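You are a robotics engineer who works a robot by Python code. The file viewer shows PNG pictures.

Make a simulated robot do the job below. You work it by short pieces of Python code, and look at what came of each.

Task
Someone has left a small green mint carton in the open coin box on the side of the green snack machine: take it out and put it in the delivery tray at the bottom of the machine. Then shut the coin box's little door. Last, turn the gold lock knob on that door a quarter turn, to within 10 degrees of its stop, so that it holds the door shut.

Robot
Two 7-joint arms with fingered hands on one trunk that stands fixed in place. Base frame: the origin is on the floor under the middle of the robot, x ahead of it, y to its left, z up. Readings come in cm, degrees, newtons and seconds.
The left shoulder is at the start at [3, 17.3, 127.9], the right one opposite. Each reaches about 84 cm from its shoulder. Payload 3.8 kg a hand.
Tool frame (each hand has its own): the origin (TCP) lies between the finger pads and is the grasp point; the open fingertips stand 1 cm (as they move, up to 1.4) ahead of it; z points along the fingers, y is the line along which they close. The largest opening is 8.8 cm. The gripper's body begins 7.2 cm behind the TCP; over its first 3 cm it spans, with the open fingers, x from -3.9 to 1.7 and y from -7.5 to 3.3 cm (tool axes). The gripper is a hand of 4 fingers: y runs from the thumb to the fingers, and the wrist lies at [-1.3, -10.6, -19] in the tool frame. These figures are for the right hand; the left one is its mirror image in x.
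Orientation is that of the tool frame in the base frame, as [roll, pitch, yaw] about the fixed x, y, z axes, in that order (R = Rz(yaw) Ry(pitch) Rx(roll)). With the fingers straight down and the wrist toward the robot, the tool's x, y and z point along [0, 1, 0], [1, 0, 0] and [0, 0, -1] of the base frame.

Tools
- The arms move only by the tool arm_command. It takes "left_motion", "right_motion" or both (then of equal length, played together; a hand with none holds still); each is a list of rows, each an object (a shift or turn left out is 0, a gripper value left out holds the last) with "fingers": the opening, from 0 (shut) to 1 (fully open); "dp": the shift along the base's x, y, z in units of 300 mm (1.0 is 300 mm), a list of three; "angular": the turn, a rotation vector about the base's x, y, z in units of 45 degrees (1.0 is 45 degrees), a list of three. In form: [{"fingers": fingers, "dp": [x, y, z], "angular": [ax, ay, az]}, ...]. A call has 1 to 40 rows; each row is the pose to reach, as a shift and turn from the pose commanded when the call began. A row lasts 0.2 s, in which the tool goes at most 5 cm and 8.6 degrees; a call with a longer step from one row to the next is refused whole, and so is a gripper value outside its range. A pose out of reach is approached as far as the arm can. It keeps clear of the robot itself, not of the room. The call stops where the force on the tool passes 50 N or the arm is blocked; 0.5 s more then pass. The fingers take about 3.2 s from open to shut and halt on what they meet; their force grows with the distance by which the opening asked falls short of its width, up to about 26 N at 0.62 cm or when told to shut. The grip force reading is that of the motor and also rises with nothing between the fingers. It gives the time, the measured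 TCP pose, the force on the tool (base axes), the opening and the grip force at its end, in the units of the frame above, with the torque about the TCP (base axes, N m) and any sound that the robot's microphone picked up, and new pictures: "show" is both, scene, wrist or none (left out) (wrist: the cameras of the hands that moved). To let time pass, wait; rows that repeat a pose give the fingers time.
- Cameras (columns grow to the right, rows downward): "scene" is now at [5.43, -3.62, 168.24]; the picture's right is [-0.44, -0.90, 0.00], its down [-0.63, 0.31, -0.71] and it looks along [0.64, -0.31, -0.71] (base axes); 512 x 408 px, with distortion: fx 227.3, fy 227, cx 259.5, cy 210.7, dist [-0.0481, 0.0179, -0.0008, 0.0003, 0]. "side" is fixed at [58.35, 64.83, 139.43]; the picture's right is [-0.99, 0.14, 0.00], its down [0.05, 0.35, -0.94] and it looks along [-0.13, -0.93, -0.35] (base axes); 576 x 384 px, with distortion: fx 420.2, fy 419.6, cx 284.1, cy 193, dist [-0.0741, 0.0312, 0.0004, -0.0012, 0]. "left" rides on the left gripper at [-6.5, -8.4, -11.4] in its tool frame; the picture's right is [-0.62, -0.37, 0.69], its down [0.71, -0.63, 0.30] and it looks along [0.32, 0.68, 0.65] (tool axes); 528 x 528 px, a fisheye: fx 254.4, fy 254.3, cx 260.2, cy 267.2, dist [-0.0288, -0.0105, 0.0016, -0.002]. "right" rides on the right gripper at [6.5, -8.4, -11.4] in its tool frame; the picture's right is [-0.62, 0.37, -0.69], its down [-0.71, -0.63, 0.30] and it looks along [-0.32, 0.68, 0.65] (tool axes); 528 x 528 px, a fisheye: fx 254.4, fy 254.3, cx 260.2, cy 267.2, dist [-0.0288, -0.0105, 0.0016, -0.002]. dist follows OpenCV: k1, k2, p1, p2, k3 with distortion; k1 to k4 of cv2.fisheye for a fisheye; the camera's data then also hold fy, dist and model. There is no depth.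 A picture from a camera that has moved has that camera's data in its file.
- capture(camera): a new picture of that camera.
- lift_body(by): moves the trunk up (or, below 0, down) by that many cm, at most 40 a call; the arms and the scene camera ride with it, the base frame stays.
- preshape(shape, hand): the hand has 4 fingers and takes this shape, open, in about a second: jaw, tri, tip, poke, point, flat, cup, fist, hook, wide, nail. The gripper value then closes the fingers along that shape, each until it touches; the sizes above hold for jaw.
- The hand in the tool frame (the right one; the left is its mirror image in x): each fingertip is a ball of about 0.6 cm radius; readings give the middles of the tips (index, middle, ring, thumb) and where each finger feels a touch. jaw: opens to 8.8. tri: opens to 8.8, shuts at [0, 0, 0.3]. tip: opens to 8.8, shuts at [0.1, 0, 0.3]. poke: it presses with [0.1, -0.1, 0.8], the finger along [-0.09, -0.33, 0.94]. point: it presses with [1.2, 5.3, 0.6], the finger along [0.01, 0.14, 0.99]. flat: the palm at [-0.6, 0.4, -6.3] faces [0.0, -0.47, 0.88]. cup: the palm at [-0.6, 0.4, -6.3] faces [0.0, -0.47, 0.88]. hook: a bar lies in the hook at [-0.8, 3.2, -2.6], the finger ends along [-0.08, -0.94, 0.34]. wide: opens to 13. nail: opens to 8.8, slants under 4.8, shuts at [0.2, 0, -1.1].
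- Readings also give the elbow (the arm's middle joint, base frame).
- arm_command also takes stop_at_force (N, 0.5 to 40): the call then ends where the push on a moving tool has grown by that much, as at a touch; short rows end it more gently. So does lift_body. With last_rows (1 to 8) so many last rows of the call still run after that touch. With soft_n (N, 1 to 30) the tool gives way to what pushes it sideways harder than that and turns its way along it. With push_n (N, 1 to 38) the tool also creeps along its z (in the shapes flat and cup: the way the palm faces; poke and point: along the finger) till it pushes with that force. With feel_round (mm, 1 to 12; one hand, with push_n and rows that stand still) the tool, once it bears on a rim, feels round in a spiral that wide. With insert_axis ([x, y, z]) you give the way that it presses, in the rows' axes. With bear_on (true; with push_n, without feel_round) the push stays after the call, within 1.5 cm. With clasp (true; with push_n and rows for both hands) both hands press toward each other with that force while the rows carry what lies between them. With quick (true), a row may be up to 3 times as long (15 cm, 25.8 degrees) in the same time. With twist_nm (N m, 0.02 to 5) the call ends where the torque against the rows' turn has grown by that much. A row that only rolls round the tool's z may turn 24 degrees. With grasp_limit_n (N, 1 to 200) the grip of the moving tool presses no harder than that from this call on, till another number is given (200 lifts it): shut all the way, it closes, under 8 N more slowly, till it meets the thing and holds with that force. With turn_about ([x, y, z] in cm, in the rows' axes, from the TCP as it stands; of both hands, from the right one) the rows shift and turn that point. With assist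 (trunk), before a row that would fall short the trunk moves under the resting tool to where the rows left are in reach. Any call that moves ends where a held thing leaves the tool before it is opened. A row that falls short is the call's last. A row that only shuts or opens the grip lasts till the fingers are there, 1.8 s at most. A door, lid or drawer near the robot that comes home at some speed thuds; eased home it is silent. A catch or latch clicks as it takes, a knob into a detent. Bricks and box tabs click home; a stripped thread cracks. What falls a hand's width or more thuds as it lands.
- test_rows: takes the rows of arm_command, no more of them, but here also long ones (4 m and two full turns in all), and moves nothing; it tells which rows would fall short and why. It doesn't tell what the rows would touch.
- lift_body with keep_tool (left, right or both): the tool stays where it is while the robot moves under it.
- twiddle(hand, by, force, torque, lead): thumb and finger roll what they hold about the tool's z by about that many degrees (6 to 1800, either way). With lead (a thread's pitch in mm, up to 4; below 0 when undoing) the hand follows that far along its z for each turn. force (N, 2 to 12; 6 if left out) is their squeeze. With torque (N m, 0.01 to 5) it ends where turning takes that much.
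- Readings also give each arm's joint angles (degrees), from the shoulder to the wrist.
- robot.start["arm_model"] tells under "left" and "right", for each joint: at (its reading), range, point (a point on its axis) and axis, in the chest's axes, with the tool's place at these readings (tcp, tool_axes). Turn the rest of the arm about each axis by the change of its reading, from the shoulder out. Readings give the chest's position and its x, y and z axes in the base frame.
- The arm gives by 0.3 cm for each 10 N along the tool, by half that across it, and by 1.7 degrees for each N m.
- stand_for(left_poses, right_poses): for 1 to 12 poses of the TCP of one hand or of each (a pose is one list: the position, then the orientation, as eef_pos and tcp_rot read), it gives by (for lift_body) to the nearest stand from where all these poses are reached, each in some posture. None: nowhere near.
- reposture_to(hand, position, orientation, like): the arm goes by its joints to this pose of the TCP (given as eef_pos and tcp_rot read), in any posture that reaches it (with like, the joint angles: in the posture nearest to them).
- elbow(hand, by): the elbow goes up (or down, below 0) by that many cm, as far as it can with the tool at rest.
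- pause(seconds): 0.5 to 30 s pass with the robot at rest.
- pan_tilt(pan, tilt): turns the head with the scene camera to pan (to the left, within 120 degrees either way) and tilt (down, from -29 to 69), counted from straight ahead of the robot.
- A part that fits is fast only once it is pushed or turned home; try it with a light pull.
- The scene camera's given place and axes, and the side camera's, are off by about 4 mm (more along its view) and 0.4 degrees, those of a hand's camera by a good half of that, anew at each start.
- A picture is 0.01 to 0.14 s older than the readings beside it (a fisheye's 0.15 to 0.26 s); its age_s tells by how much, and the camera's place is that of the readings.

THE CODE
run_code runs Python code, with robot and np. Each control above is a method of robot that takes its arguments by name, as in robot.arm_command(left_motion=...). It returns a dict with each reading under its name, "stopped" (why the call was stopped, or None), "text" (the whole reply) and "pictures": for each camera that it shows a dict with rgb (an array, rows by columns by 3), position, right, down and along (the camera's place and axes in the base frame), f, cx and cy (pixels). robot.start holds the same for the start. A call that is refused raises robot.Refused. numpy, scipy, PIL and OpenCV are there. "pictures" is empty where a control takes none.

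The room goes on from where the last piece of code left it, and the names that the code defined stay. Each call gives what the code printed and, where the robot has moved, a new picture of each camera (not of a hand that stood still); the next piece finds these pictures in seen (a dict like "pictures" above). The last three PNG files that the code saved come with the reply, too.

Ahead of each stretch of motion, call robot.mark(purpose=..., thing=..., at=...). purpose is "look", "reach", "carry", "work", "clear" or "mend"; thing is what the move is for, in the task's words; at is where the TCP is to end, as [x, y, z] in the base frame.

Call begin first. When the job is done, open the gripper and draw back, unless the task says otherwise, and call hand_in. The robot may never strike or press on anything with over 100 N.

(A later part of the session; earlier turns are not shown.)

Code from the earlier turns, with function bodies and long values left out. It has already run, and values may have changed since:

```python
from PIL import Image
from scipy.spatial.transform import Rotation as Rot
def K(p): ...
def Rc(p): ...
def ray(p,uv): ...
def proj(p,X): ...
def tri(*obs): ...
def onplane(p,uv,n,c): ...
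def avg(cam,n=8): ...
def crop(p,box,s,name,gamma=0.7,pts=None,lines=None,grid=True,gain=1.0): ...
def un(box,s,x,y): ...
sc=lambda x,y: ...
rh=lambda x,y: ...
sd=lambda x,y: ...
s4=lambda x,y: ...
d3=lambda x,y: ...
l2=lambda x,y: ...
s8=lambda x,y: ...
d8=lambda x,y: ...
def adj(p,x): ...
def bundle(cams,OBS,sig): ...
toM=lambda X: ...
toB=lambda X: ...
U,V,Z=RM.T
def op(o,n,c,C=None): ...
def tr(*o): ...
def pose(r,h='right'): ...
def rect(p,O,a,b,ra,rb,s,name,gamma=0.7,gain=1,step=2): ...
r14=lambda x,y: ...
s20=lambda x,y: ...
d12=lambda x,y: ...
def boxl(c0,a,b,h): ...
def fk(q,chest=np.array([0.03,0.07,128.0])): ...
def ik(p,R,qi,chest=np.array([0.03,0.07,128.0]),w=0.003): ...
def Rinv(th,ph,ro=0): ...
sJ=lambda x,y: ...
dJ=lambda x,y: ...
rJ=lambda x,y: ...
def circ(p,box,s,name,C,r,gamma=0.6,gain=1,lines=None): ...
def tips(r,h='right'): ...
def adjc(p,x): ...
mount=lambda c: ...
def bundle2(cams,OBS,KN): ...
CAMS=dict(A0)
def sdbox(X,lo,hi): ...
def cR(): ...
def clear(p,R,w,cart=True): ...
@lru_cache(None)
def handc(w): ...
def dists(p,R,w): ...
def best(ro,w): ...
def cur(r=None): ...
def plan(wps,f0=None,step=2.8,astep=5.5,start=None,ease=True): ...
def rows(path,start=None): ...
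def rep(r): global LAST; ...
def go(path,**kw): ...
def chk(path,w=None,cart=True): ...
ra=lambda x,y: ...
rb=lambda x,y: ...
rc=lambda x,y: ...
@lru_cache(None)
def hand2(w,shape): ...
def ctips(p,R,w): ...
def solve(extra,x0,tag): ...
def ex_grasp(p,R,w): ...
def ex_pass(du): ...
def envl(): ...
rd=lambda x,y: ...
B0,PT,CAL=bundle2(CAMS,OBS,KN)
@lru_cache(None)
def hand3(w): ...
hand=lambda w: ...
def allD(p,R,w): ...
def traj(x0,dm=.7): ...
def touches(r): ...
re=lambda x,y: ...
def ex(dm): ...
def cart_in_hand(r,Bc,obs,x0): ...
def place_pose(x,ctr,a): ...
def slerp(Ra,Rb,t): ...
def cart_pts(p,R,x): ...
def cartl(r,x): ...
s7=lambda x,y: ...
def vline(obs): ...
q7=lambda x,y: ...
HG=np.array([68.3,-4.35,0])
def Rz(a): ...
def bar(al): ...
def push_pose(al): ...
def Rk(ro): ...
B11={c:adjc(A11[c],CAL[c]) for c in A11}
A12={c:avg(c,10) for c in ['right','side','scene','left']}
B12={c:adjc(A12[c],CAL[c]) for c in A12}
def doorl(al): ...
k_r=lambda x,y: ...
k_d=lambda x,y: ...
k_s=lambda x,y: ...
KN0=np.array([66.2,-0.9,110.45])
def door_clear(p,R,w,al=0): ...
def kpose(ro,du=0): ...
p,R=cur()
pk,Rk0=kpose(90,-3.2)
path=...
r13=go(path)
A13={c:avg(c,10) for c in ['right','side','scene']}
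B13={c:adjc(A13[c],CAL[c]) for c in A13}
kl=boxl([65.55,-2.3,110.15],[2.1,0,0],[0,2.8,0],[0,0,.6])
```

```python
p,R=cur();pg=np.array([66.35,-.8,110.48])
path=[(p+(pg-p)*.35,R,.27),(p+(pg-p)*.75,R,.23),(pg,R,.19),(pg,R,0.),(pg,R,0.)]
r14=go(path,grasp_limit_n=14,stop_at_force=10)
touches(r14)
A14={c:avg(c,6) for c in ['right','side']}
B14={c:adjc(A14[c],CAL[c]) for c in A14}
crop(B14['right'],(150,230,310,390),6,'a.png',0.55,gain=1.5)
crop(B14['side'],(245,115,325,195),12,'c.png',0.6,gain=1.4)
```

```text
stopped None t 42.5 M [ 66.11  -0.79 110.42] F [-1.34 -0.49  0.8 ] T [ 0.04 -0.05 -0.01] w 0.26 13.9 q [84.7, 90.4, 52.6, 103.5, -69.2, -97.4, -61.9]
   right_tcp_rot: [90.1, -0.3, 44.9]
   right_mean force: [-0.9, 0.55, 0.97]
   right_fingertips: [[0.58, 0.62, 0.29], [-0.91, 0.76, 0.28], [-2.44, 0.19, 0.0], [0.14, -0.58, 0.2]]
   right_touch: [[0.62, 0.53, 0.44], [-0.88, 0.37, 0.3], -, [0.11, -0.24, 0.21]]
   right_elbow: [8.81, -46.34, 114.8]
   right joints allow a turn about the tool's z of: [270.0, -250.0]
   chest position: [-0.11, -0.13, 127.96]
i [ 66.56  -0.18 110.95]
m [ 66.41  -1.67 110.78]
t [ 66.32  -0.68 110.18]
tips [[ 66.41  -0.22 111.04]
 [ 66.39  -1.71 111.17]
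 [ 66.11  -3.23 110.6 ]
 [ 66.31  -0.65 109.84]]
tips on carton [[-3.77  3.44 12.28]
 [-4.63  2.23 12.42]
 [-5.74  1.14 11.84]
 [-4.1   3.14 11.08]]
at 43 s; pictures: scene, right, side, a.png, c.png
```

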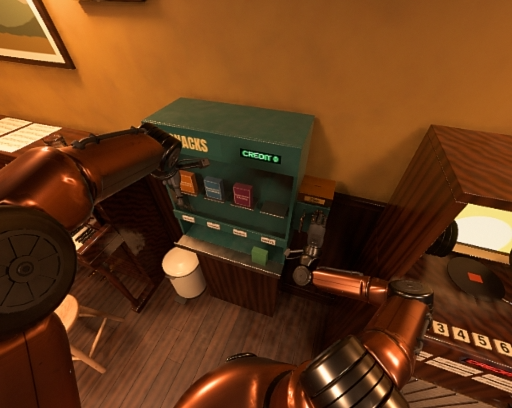

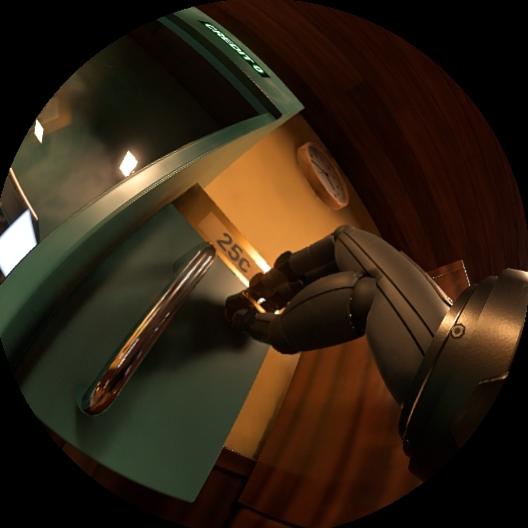

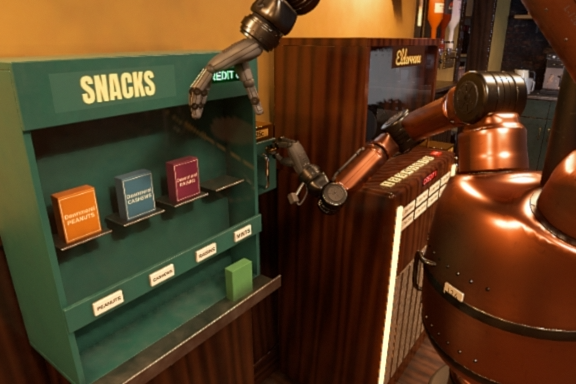

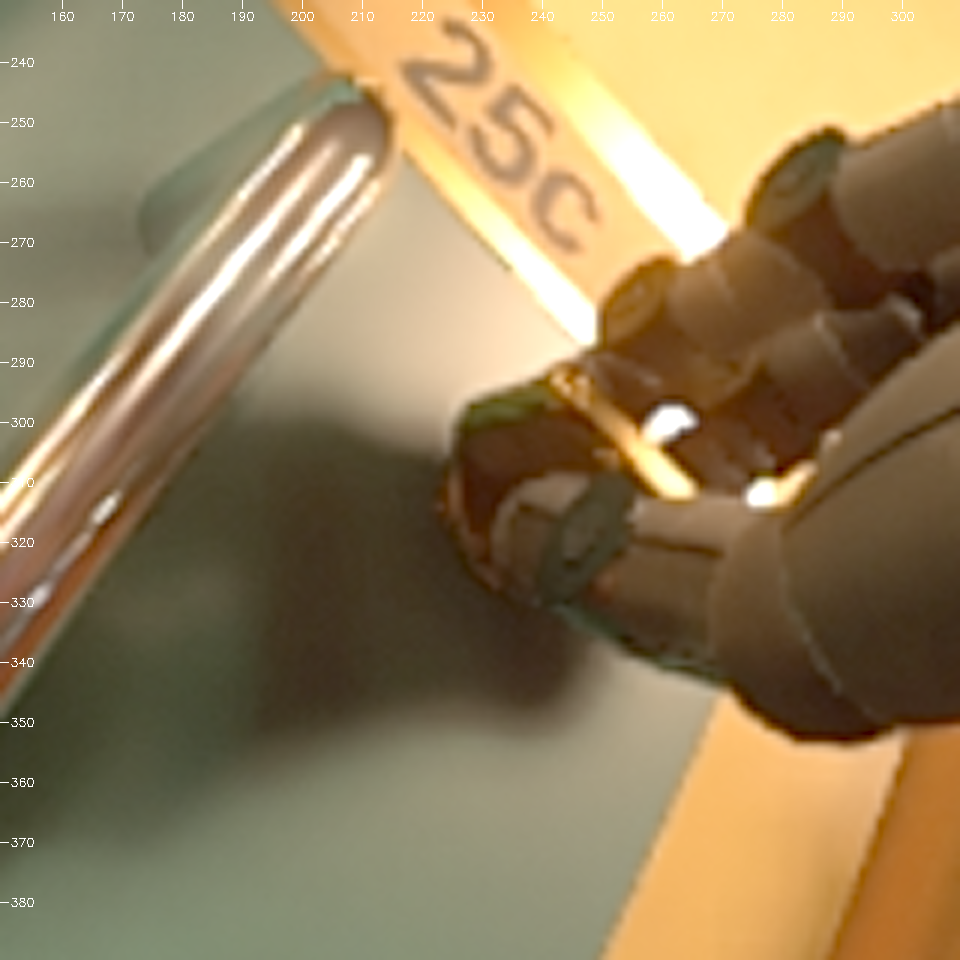

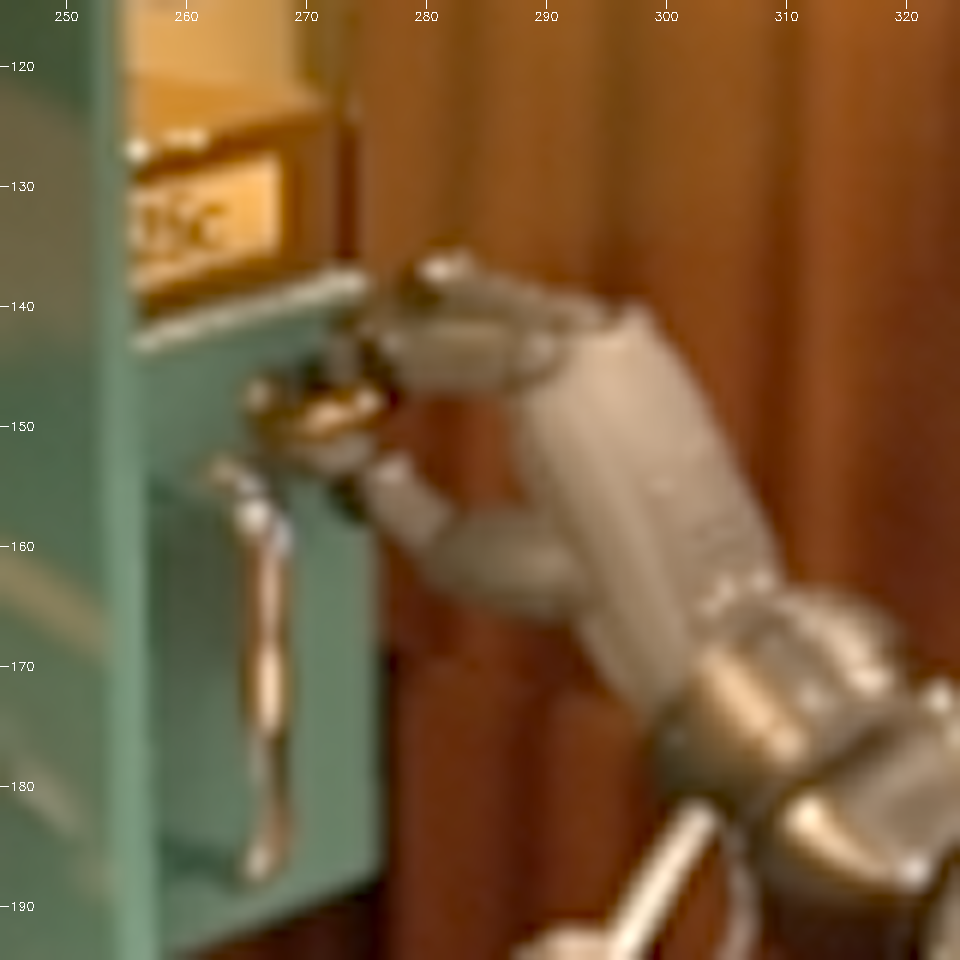

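```python
p14,R14=cur();AXK=np.array([p14[0],-.9,110.45])
def turn(a):
    Q=Rot.from_rotvec([np.radians(a),0,0]).as_matrix();return AXK+Q@(p14-AXK),Q@R14,None
def ang(): return np.degrees(Rot.from_matrix(cur()[1]@Rk(90).T).as_rotvec())
robot.mark(purpose='work',thing='gold lock knob',at=toB(turn(90)[0]).tolist())
r15=go([turn(a) for a in (3,7,11,15,18)],twist_nm=.14)
print(ang());touches(r15)
A15={c:avg(c,6) for c in ['right','side']}
B15={c:adjc(A15[c],CAL[c]) for c in A15}
crop(B15['right'],(150,230,310,390),6,'a.png',0.55,gain=1.5)
crop(B15['side'],(245,115,325,195),12,'c.png',0.6,gain=1.4)
```

```text
stopped None t 43.8 M [ 66.11  -0.72 110.47] F [-1.56  2.69  2.4 ] T [-0.06 -0.05  0.  ] w 0.28 13.9 q [83.4, 96.7, 58.0, 102.0, -67.2, -101.6, -51.8]
   right_tcp_rot: [90.1, -18.0, 45.3]
   right_fingertips: [[0.61, 0.47, 0.37], [-0.7, 0.92, 0.3], [-2.44, 0.19, 0.0], [-0.09, -0.72, 0.14]]
   right_touch: [[0.51, 0.22, 0.34], [-0.84, 0.73, 0.48], -, [-0.02, -0.35, 0.27]]
   right_elbow: [9.68, -44.65, 112.28]
   right joints allow a turn about the tool's z of: [260.0, -170.0]
   chest position: [0.09, 0.04, 128.14]
[18.    0.15  0.31]
i [ 66.45  -0.3  110.84]
m [ 66.6   -1.74 110.9 ]
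t [ 66.38  -0.63 110.13]
tips [[ 66.48  -0.28 111.1 ]
 [ 66.42  -1.67 111.13]
 [ 66.13  -3.1  109.9 ]
 [ 66.25  -0.58 109.76]]
tips on carton [[-3.75  3.34 12.35]
 [-4.59  2.24 12.37]
 [-5.65  1.23 11.14]
 [-4.11  3.23 11.  ]]
at 44 s; pictures: scene, right, side, a.png, c.png
```

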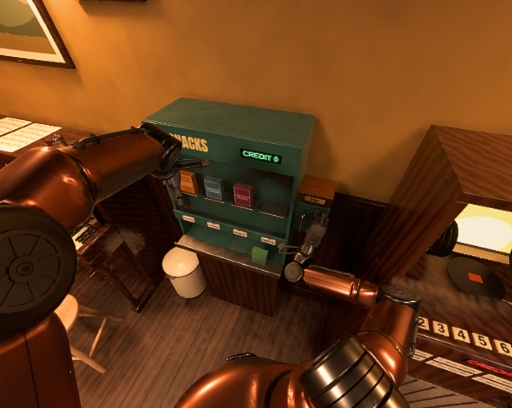

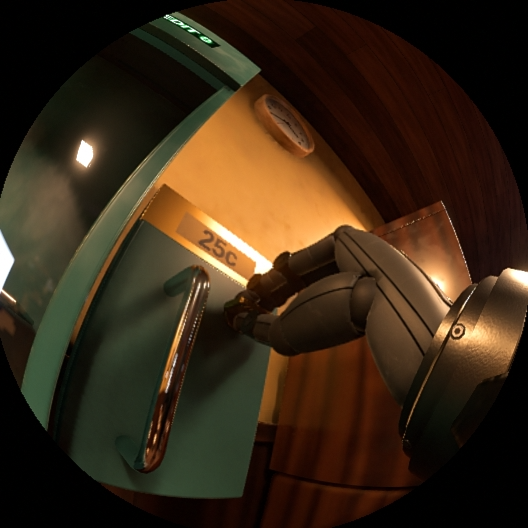

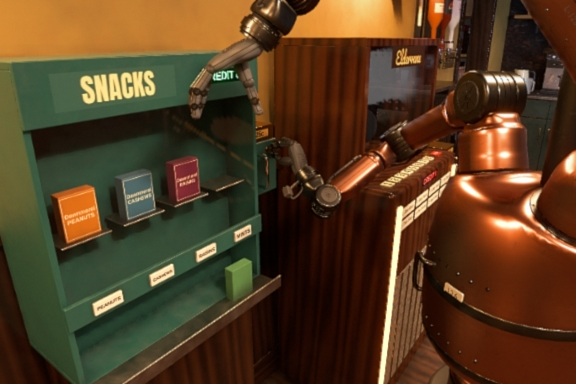

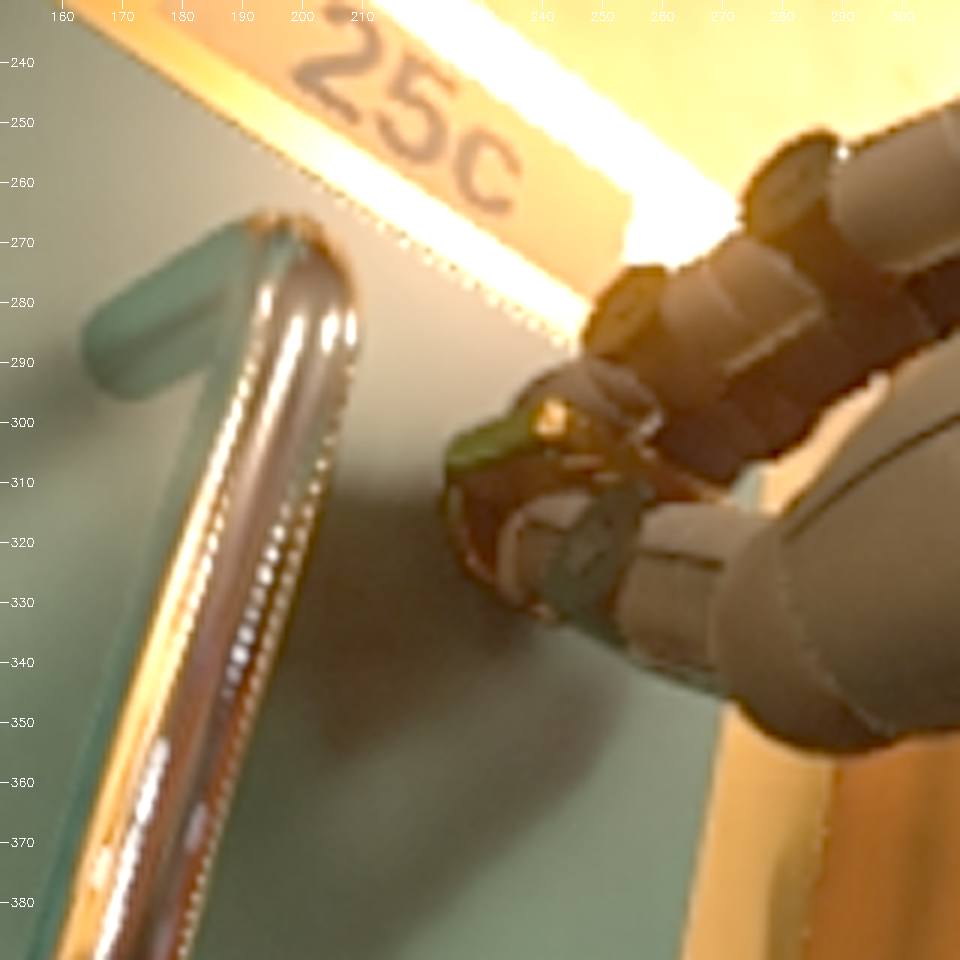

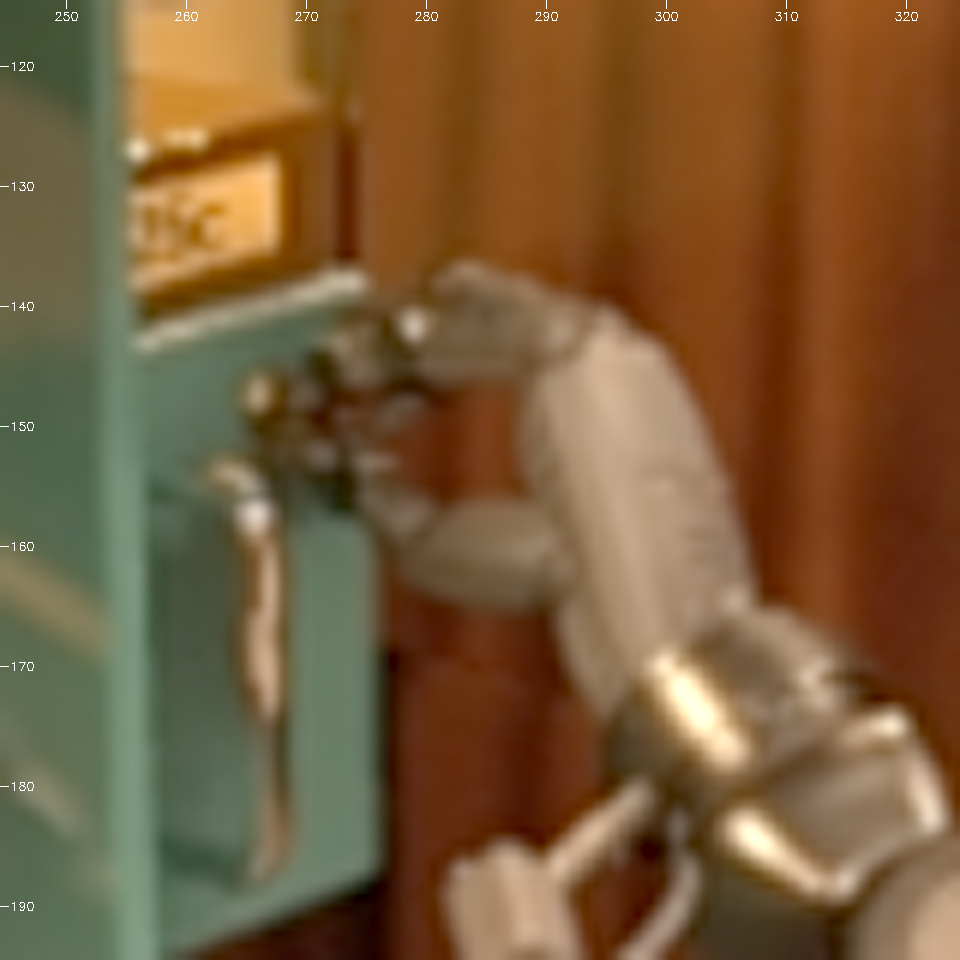

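```python
def wing(Bs,name,u=65.7):
    ims=[]
    for b in Bs:
        rect(b,toB([u,-.9,110.45]),-V,-Z,(-3,3),(-3,3),70,'t.png',0.55,2,1);ims.append(np.array(Image.open('t.png')))
    import os;os.remove('t.png')
    Image.fromarray(np.hstack(ims)).save(name)
wing([B13['right'],B14['right'],B15['right']],'a.png')
```

```text
at 44 s; pictures: a.png
```

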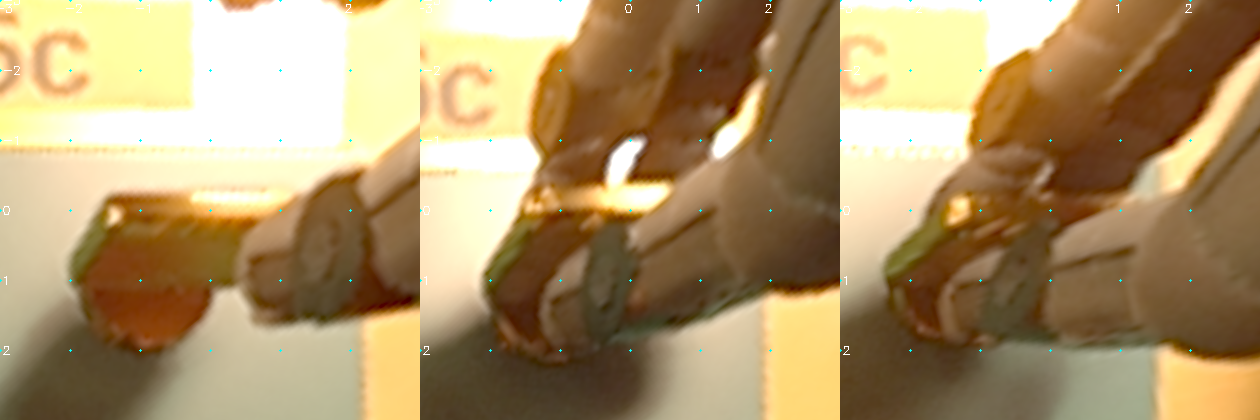

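```python
robot.mark(purpose='work',thing='gold lock knob',at=toB(turn(-90)[0]).tolist())
r16=go([turn(a) for a in (12,5,-2,-9,-16,-22,-27)],twist_nm=.3)
print(ang());touches(r16)
A16={c:avg(c,6) for c in ['right','side']}
B16={c:adjc(A16[c],CAL[c]) for c in A16}
wing([B14['right'],B16['right']],'a.png')
crop(B16['side'],(245,115,325,195),12,'c.png',0.6,gain=1.4)
```

```text
stopped None t 45.6 M [ 66.08  -0.76 110.35] F [-1.34 -0.49  2.  ] T [ 0.03 -0.07  0.1 ] w 0.12 14.0 q [85.9, 79.4, 45.6, 107.8, -69.1, -89.3, -77.2]
   right_tcp_rot: [90.0, 26.7, 44.8]
   right_fingertips: [[0.3, 0.79, 0.38], [-0.87, 0.68, 0.25], [-2.44, 0.19, 0.0], [0.22, -0.59, 0.11]]
   right_touch: [[0.49, 0.69, 0.59], [-0.72, 0.2, 0.3], -, [0.06, -0.23, 0.24]]
   right_elbow: [7.86, -48.72, 120.41]
   right joints allow a turn about the tool's z of: [300.0, -220.0]
   chest position: [-0.12, 0.11, 127.98]
[-26.7    0.05  -0.2 ]
i [ 66.67  -0.01 110.75]
m [ 66.38  -1.31 110.85]
t [ 66.32  -0.81 110.12]
tips [[ 66.46  -0.13 110.92]
 [ 66.33  -1.23 111.35]
 [ 66.07  -2.85 111.62]
 [ 66.19  -0.83 109.72]]
tips on carton [[-3.68  3.48 12.16]
 [-4.42  2.66 12.59]
 [-5.55  1.47 12.86]
 [-4.3   3.07 10.97]]
at 46 s; pictures: scene, right, side, a.png, c.png
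```

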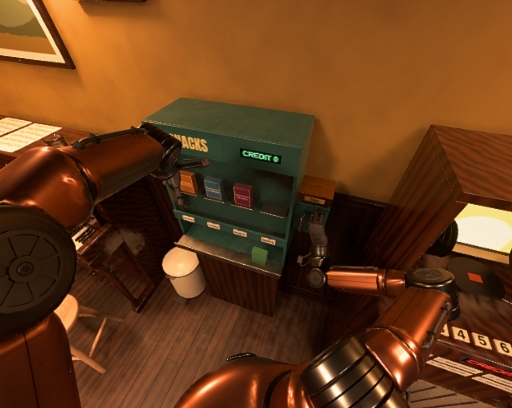

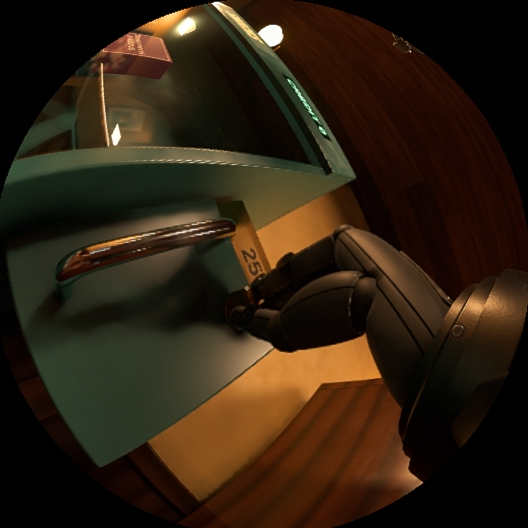

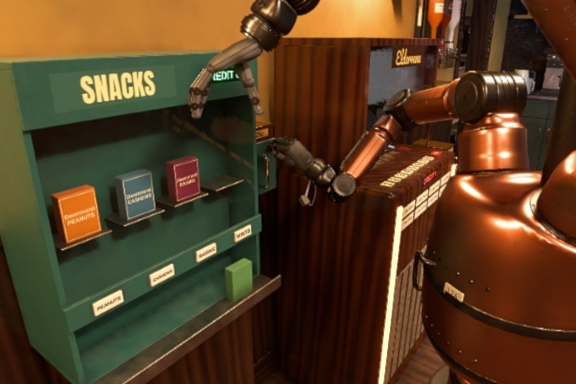

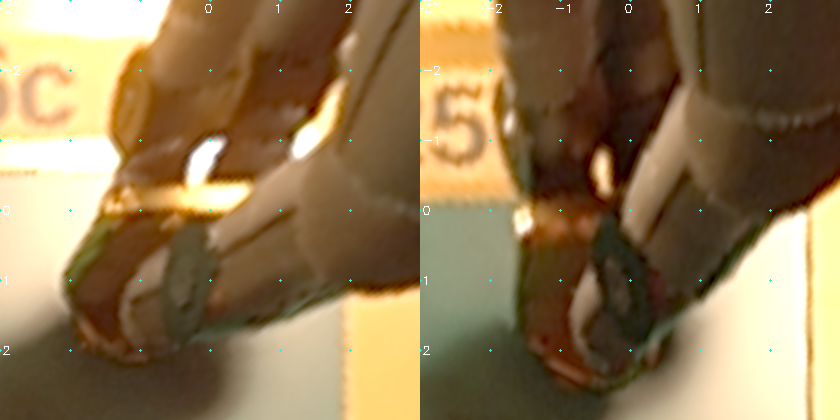

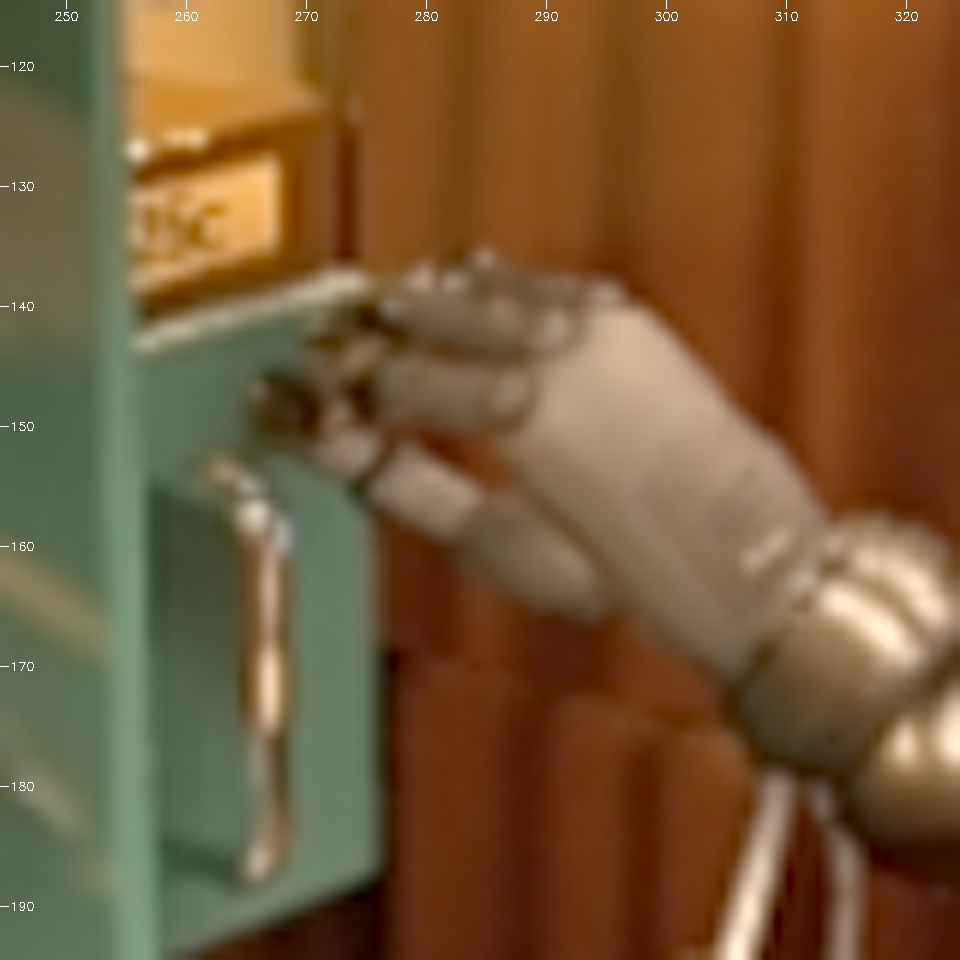

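```python
c=robot.capture(camera='right');print(c.keys());print(c['text'])
A16={c:avg(c,20) for c in ['right','side','scene']}
B16={c:adjc(A16[c],CAL[c]) for c in A16}
def multi(Bs,box,s,name,gamma=.6,gain=2.5,lines=None):
    ims=[]
    for i,b in enumerate(Bs):
        crop(b,box,s,name,gamma,gain=gain,lines=lines[i] if lines else None);ims.append(np.array(Image.open(name)))
    Image.fromarray(np.hstack(ims)).save(name)
def wl(a,c=(65.7,-.9,110.45)):
    Q=Rot.from_rotvec([np.radians(a),0,0]).as_matrix();return boxl(np.array(c)+Q@[0,-1.4,-.25],[1.9,0,0],Q@[0,2.8,0],Q@[0,0,.5])
multi([B14['right'],B15['right'],B16['right']],(215,275,280,340),8,'a.png')
multi([B16['right']]*3,(215,275,280,340),8,'b.png',lines=[wl(0),wl(-10),wl(-20)])
```

```text
dict_keys(['stopped', 'text', 'taken', 'pictures'])
taken
at 46 s; pictures: a.png, b.png
```

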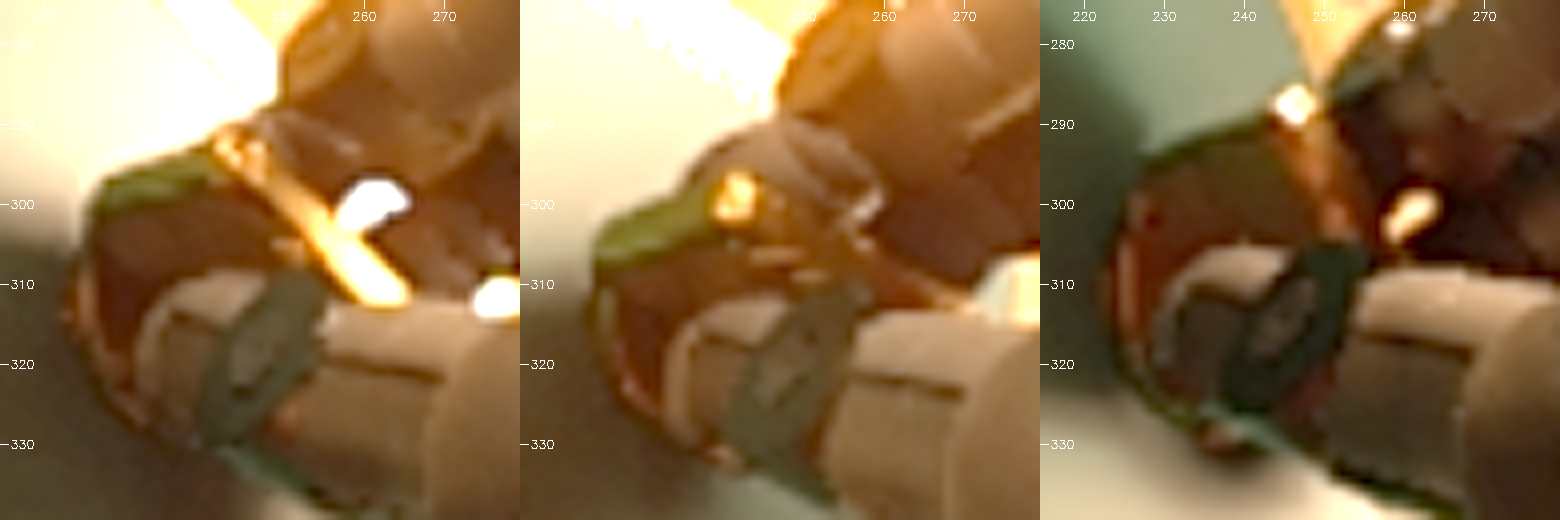

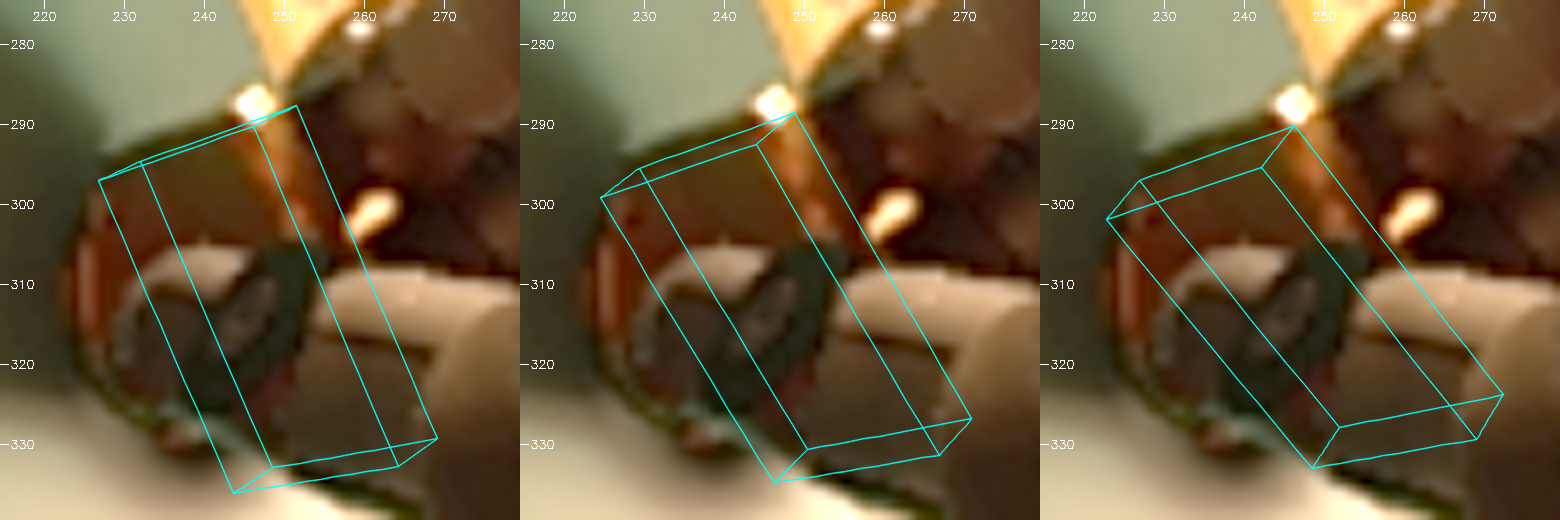

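```python
multi([B15['right']]*3,(215,275,280,340),8,'a.png',lines=[wl(0),wl(5),wl(10)])
def wing(Bs,name,u=65.7,gain=2.5):
    ims=[]
    for b in Bs:
        rect(b,toB([u,-.9,110.45]),-V,-Z,(-2.5,2.5),(-2.5,2.5),80,'t.png',0.6,gain,.5);ims.append(np.array(Image.open('t.png')))
    import os;os.remove('t.png')
    Image.fromarray(np.hstack(ims)).save(name)
wing([B13['right'],B14['right'],B15['right'],B16['right']],'b.png')
for r in (r13,r14,r15,r16): print(toM(r['right_wrist_force']),toM(r['right_torque']))
```

```text
[-0.71 -0.14 -0.6 ] [ 0.   -0.01 -0.01]
[-1.34 -0.49  0.8 ] [ 0.04 -0.05 -0.01]
[-1.56  2.69  2.4 ] [-0.06 -0.05  0.  ]
[-1.34 -0.49  2.  ] [ 0.03 -0.07  0.1 ]
at 46 s; pictures: a.png, b.png
```

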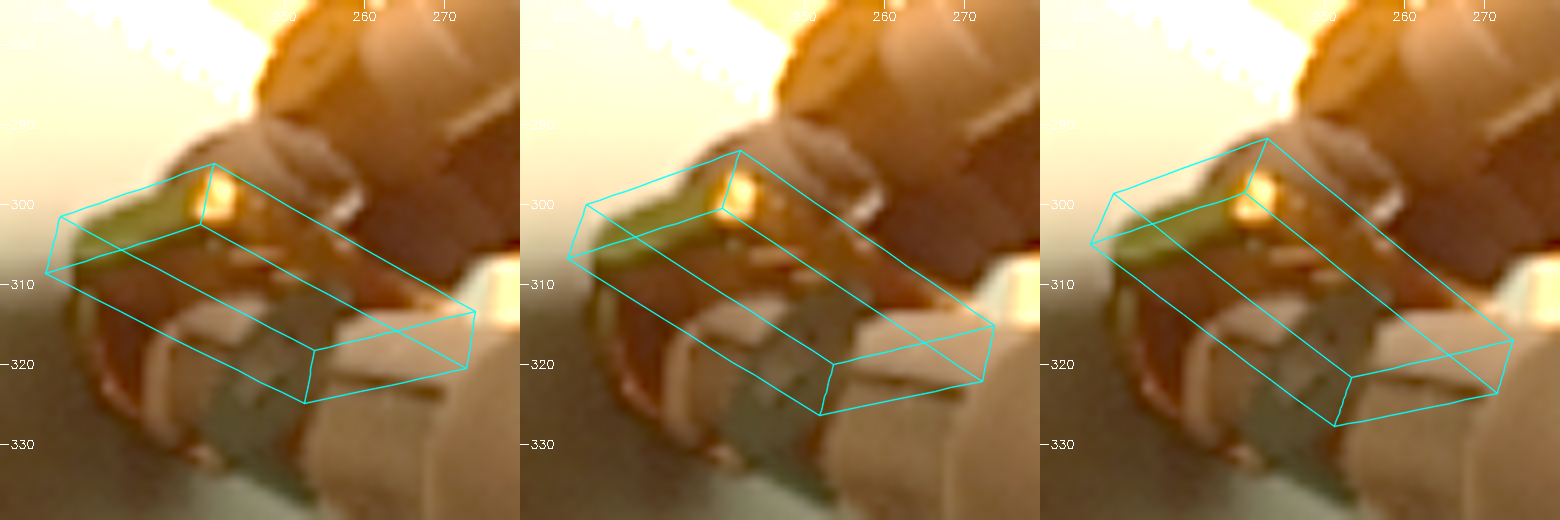

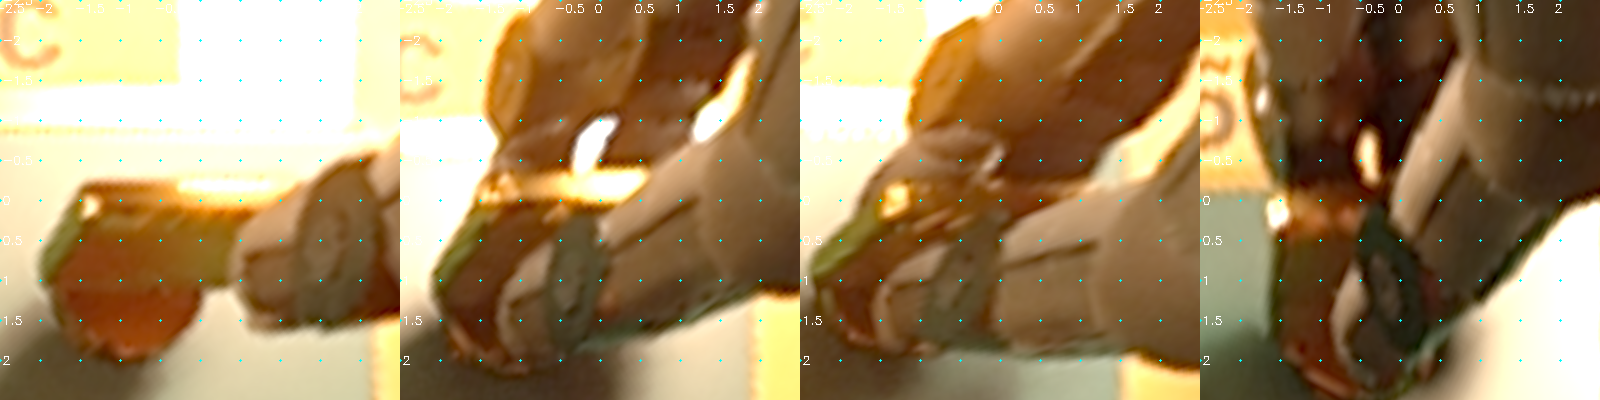

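```python
r17=go([turn(a)[:2]+(0.,) for a in (-29,-32,-36,-40,-43,-45)],twist_nm=.3,grasp_limit_n=26)
print(ang());touches(r17)
A17={c:avg(c,12) for c in ['right','side']}
B17={c:adjc(A17[c],CAL[c]) for c in A17}
wing([B14['right'],B16['right'],B17['right']],'a.png')
multi([B17['right']]*3,(215,275,280,340),8,'b.png',lines=[[],wl(0),wl(-15)])
crop(B17['side'],(245,115,325,195),12,'c.png',0.6,gain=1.4)
```

```text
stopped None t 47.0 M [ 66.22  -0.88 110.56] F [-0.35  2.62  2.6 ] T [ 0.05 -0.04  0.03] w 0.02 26.1 q [85.8, 71.4, 41.7, 111.3, -67.2, -83.4, -86.7]
   right_tcp_rot: [89.5, 44.0, 44.6]
   right_fingertips: [[0.63, 0.8, 0.35], [-0.87, 0.68, 0.25], [-2.31, 0.08, -0.04], [0.25, -0.53, 0.14]]
   right_touch: [[0.61, 0.62, 0.49], [-0.88, 0.29, 0.28], -, [0.21, -0.15, 0.28]]
   right_elbow: [7.84, -49.18, 124.68]
   right joints allow a turn about the tool's z of: [320.0, -210.0]
   chest position: [-0.1, 0.12, 127.98]
[-44.    -0.32  -0.19]
i [ 66.71  -0.01 110.59]
m [ 66.5   -1.32 111.38]
t [ 66.5   -0.84 110.31]
tips [[ 66.57   0.12 110.7 ]
 [ 66.46  -1.04 111.66]
 [ 66.17  -2.49 112.22]
 [ 66.36  -1.07 110.01]]
tips on carton [[-3.44  3.63 11.94]
 [-4.2   2.74 12.9 ]
 [-5.27  1.71 13.46]
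 [-4.3   2.76 11.25]]
at 47 s; pictures: scene, right, side, a.png, b.png, c.png
```

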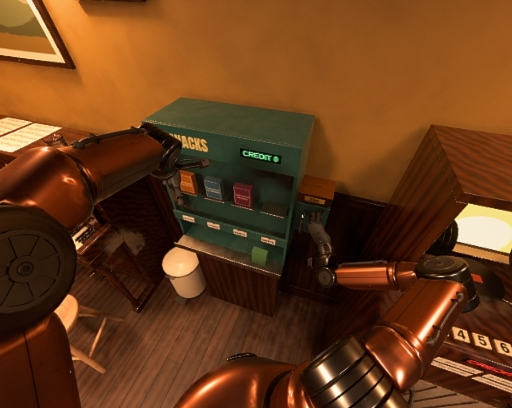

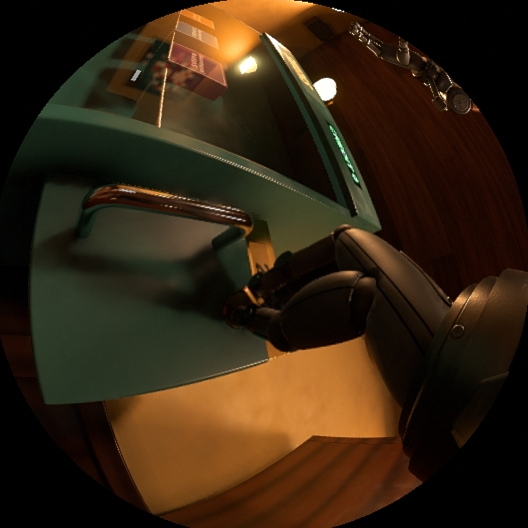

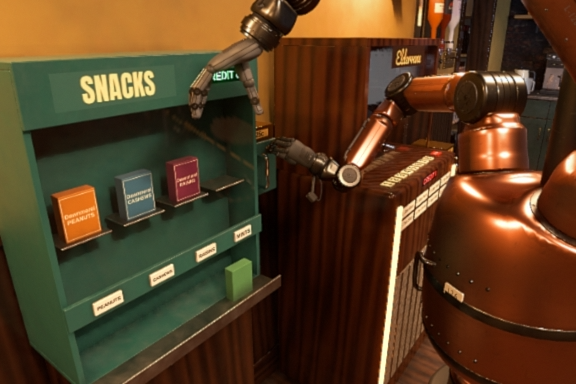

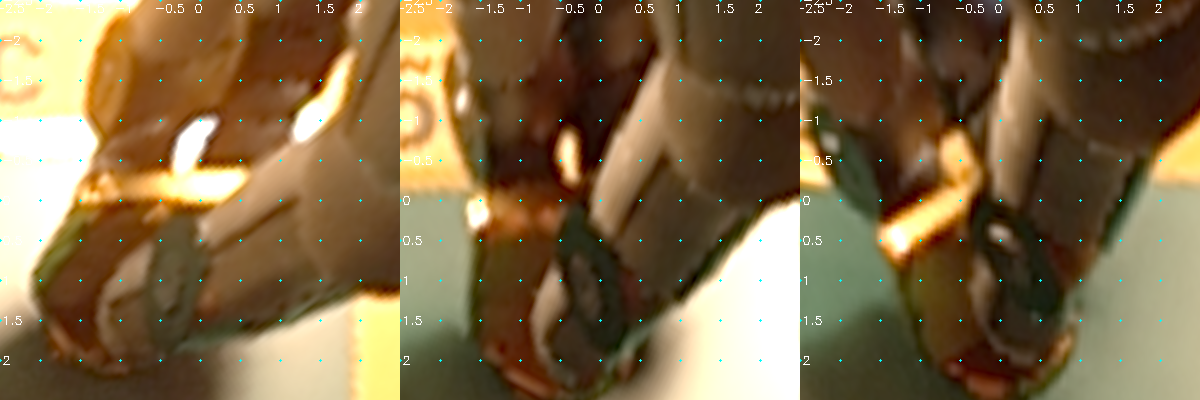

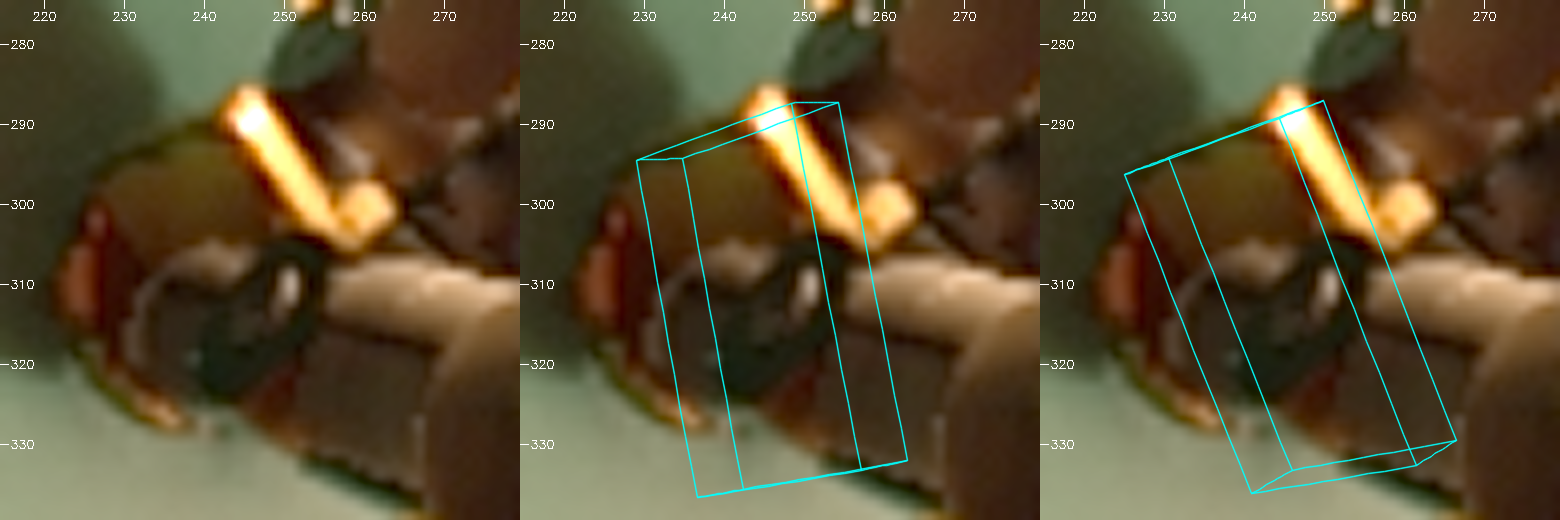

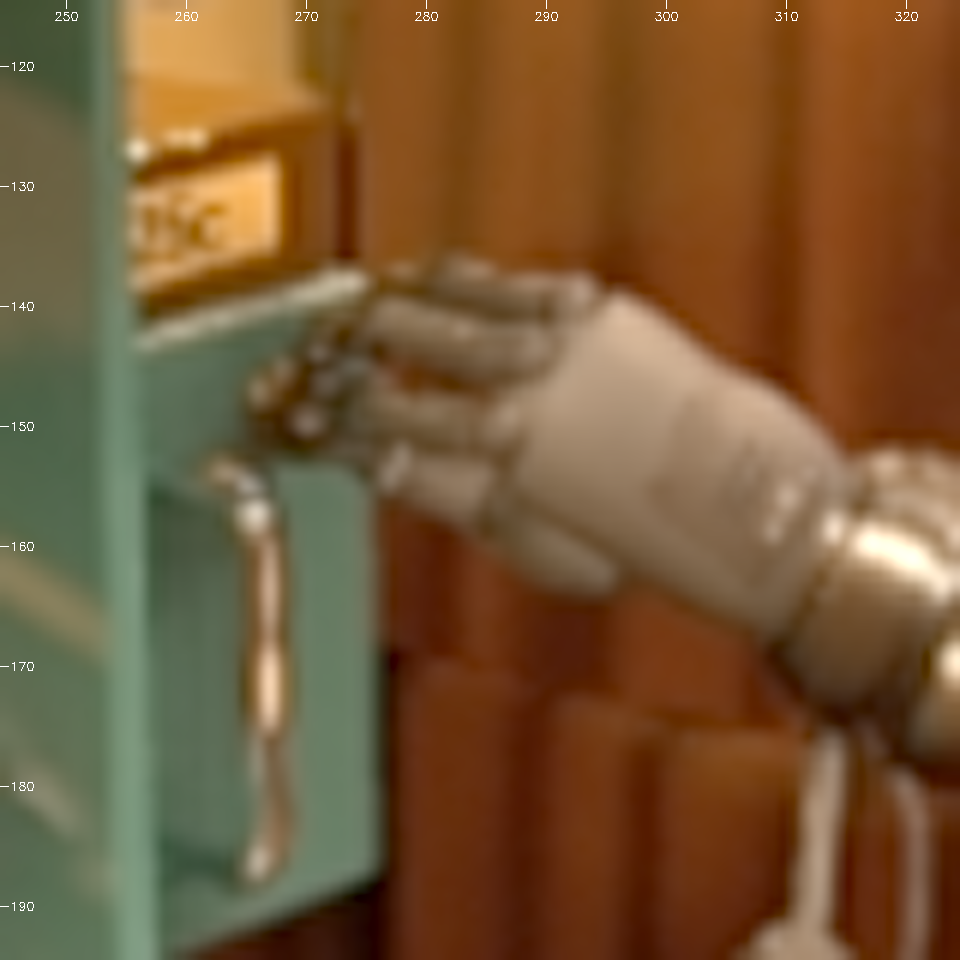

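```python
for a in (-70,-90,-105,-115,-125): print(a,{k:v for k,v in door_clear(*turn(a)[:2],0.1).items() if k in('bar','legT')})
path=[turn(a) for a in (-49,-56,-63,-70,-77,-84,-91,-97,-102,-106,-109,-112)]
print(robot.test_rows(right_motion=rows(path))['text'])
r18=go(path,twist_nm=.15)
print(ang());touches(r18)
A18={c:avg(c,12) for c in ['right','side']}
B18={c:adjc(A18[c],CAL[c]) for c in A18}
wing([B17['right'],B18['right']],'a.png')
multi([B17['right'],B18['right'],B18['right']],(215,275,280,340),8,'b.png',lines=[[],[],wl(-90)])
crop(B18['side'],(245,115,325,195),12,'c.png',0.6,gain=1.4)
```

```text
-70 {'bar': (2.1, 'm0'), 'legT': (2.11, 'm0')}
-90 {'bar': (1.08, 'm0'), 'legT': (1.11, 'm0')}
-105 {'bar': (0.61, 'm0'), 'legT': (0.64, 'm0')}
-115 {'bar': (0.59, 'm0'), 'legT': (0.63, 'm0')}
-125 {'bar': (0.73, 'm0'), 'legT': (0.86, 'm0')}
every row is in reach
right fingertips at the last pose, as now bent (base frame): [[46.7, -47.5, 109.3], [46.9, -47.1, 110.8], [46.7, -46.8, 112.3], [45.8, -48.0, 110.2]]
stopped None t 50.6 M [ 66.15  -0.74 110.68] F [0.57 3.82 7.1 ] T [0.18 0.04 0.07] w 0.02 25.9 q [73.5, 41.8, 29.5, 124.8, -37.8, -56.6, -133.2]
   right_tcp_rot: [-88.2, 68.0, -133.4]
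   right_fingertips: [[0.34, 0.86, 0.4], [-0.8, 0.46, 0.21], [-2.31, 0.08, -0.04], [0.25, -0.53, 0.14]]
   right_touch: [[0.52, 0.55, 0.3], [-0.73, 0.07, 0.25], -, [0.0, -0.19, 0.19]]
   right_elbow: [11.52, -46.01, 140.79]
   right joints allow a turn about the tool's z of: [360.0, -140.0]
   chest position: [0.1, 0.07, 128.06]
[-111.99   -0.38   -0.7 ]
i [ 66.46  -0.43 110.  ]
m [ 66.39  -0.4  111.33]
t [ 66.34  -0.92 110.75]
tips [[ 66.56  -0.07 110.05]
 [ 66.35  -0.02 111.25]
 [ 66.09   0.2  112.79]
 [ 66.29  -1.33 110.65]]
tips on carton [[-3.57  3.47 11.29]
 [-3.7   3.64 12.49]
 [-3.8   3.96 14.03]
 [-4.5   2.6  11.89]]
at 51 s; pictures: scene, right, side, a.png, b.png, c.png
```

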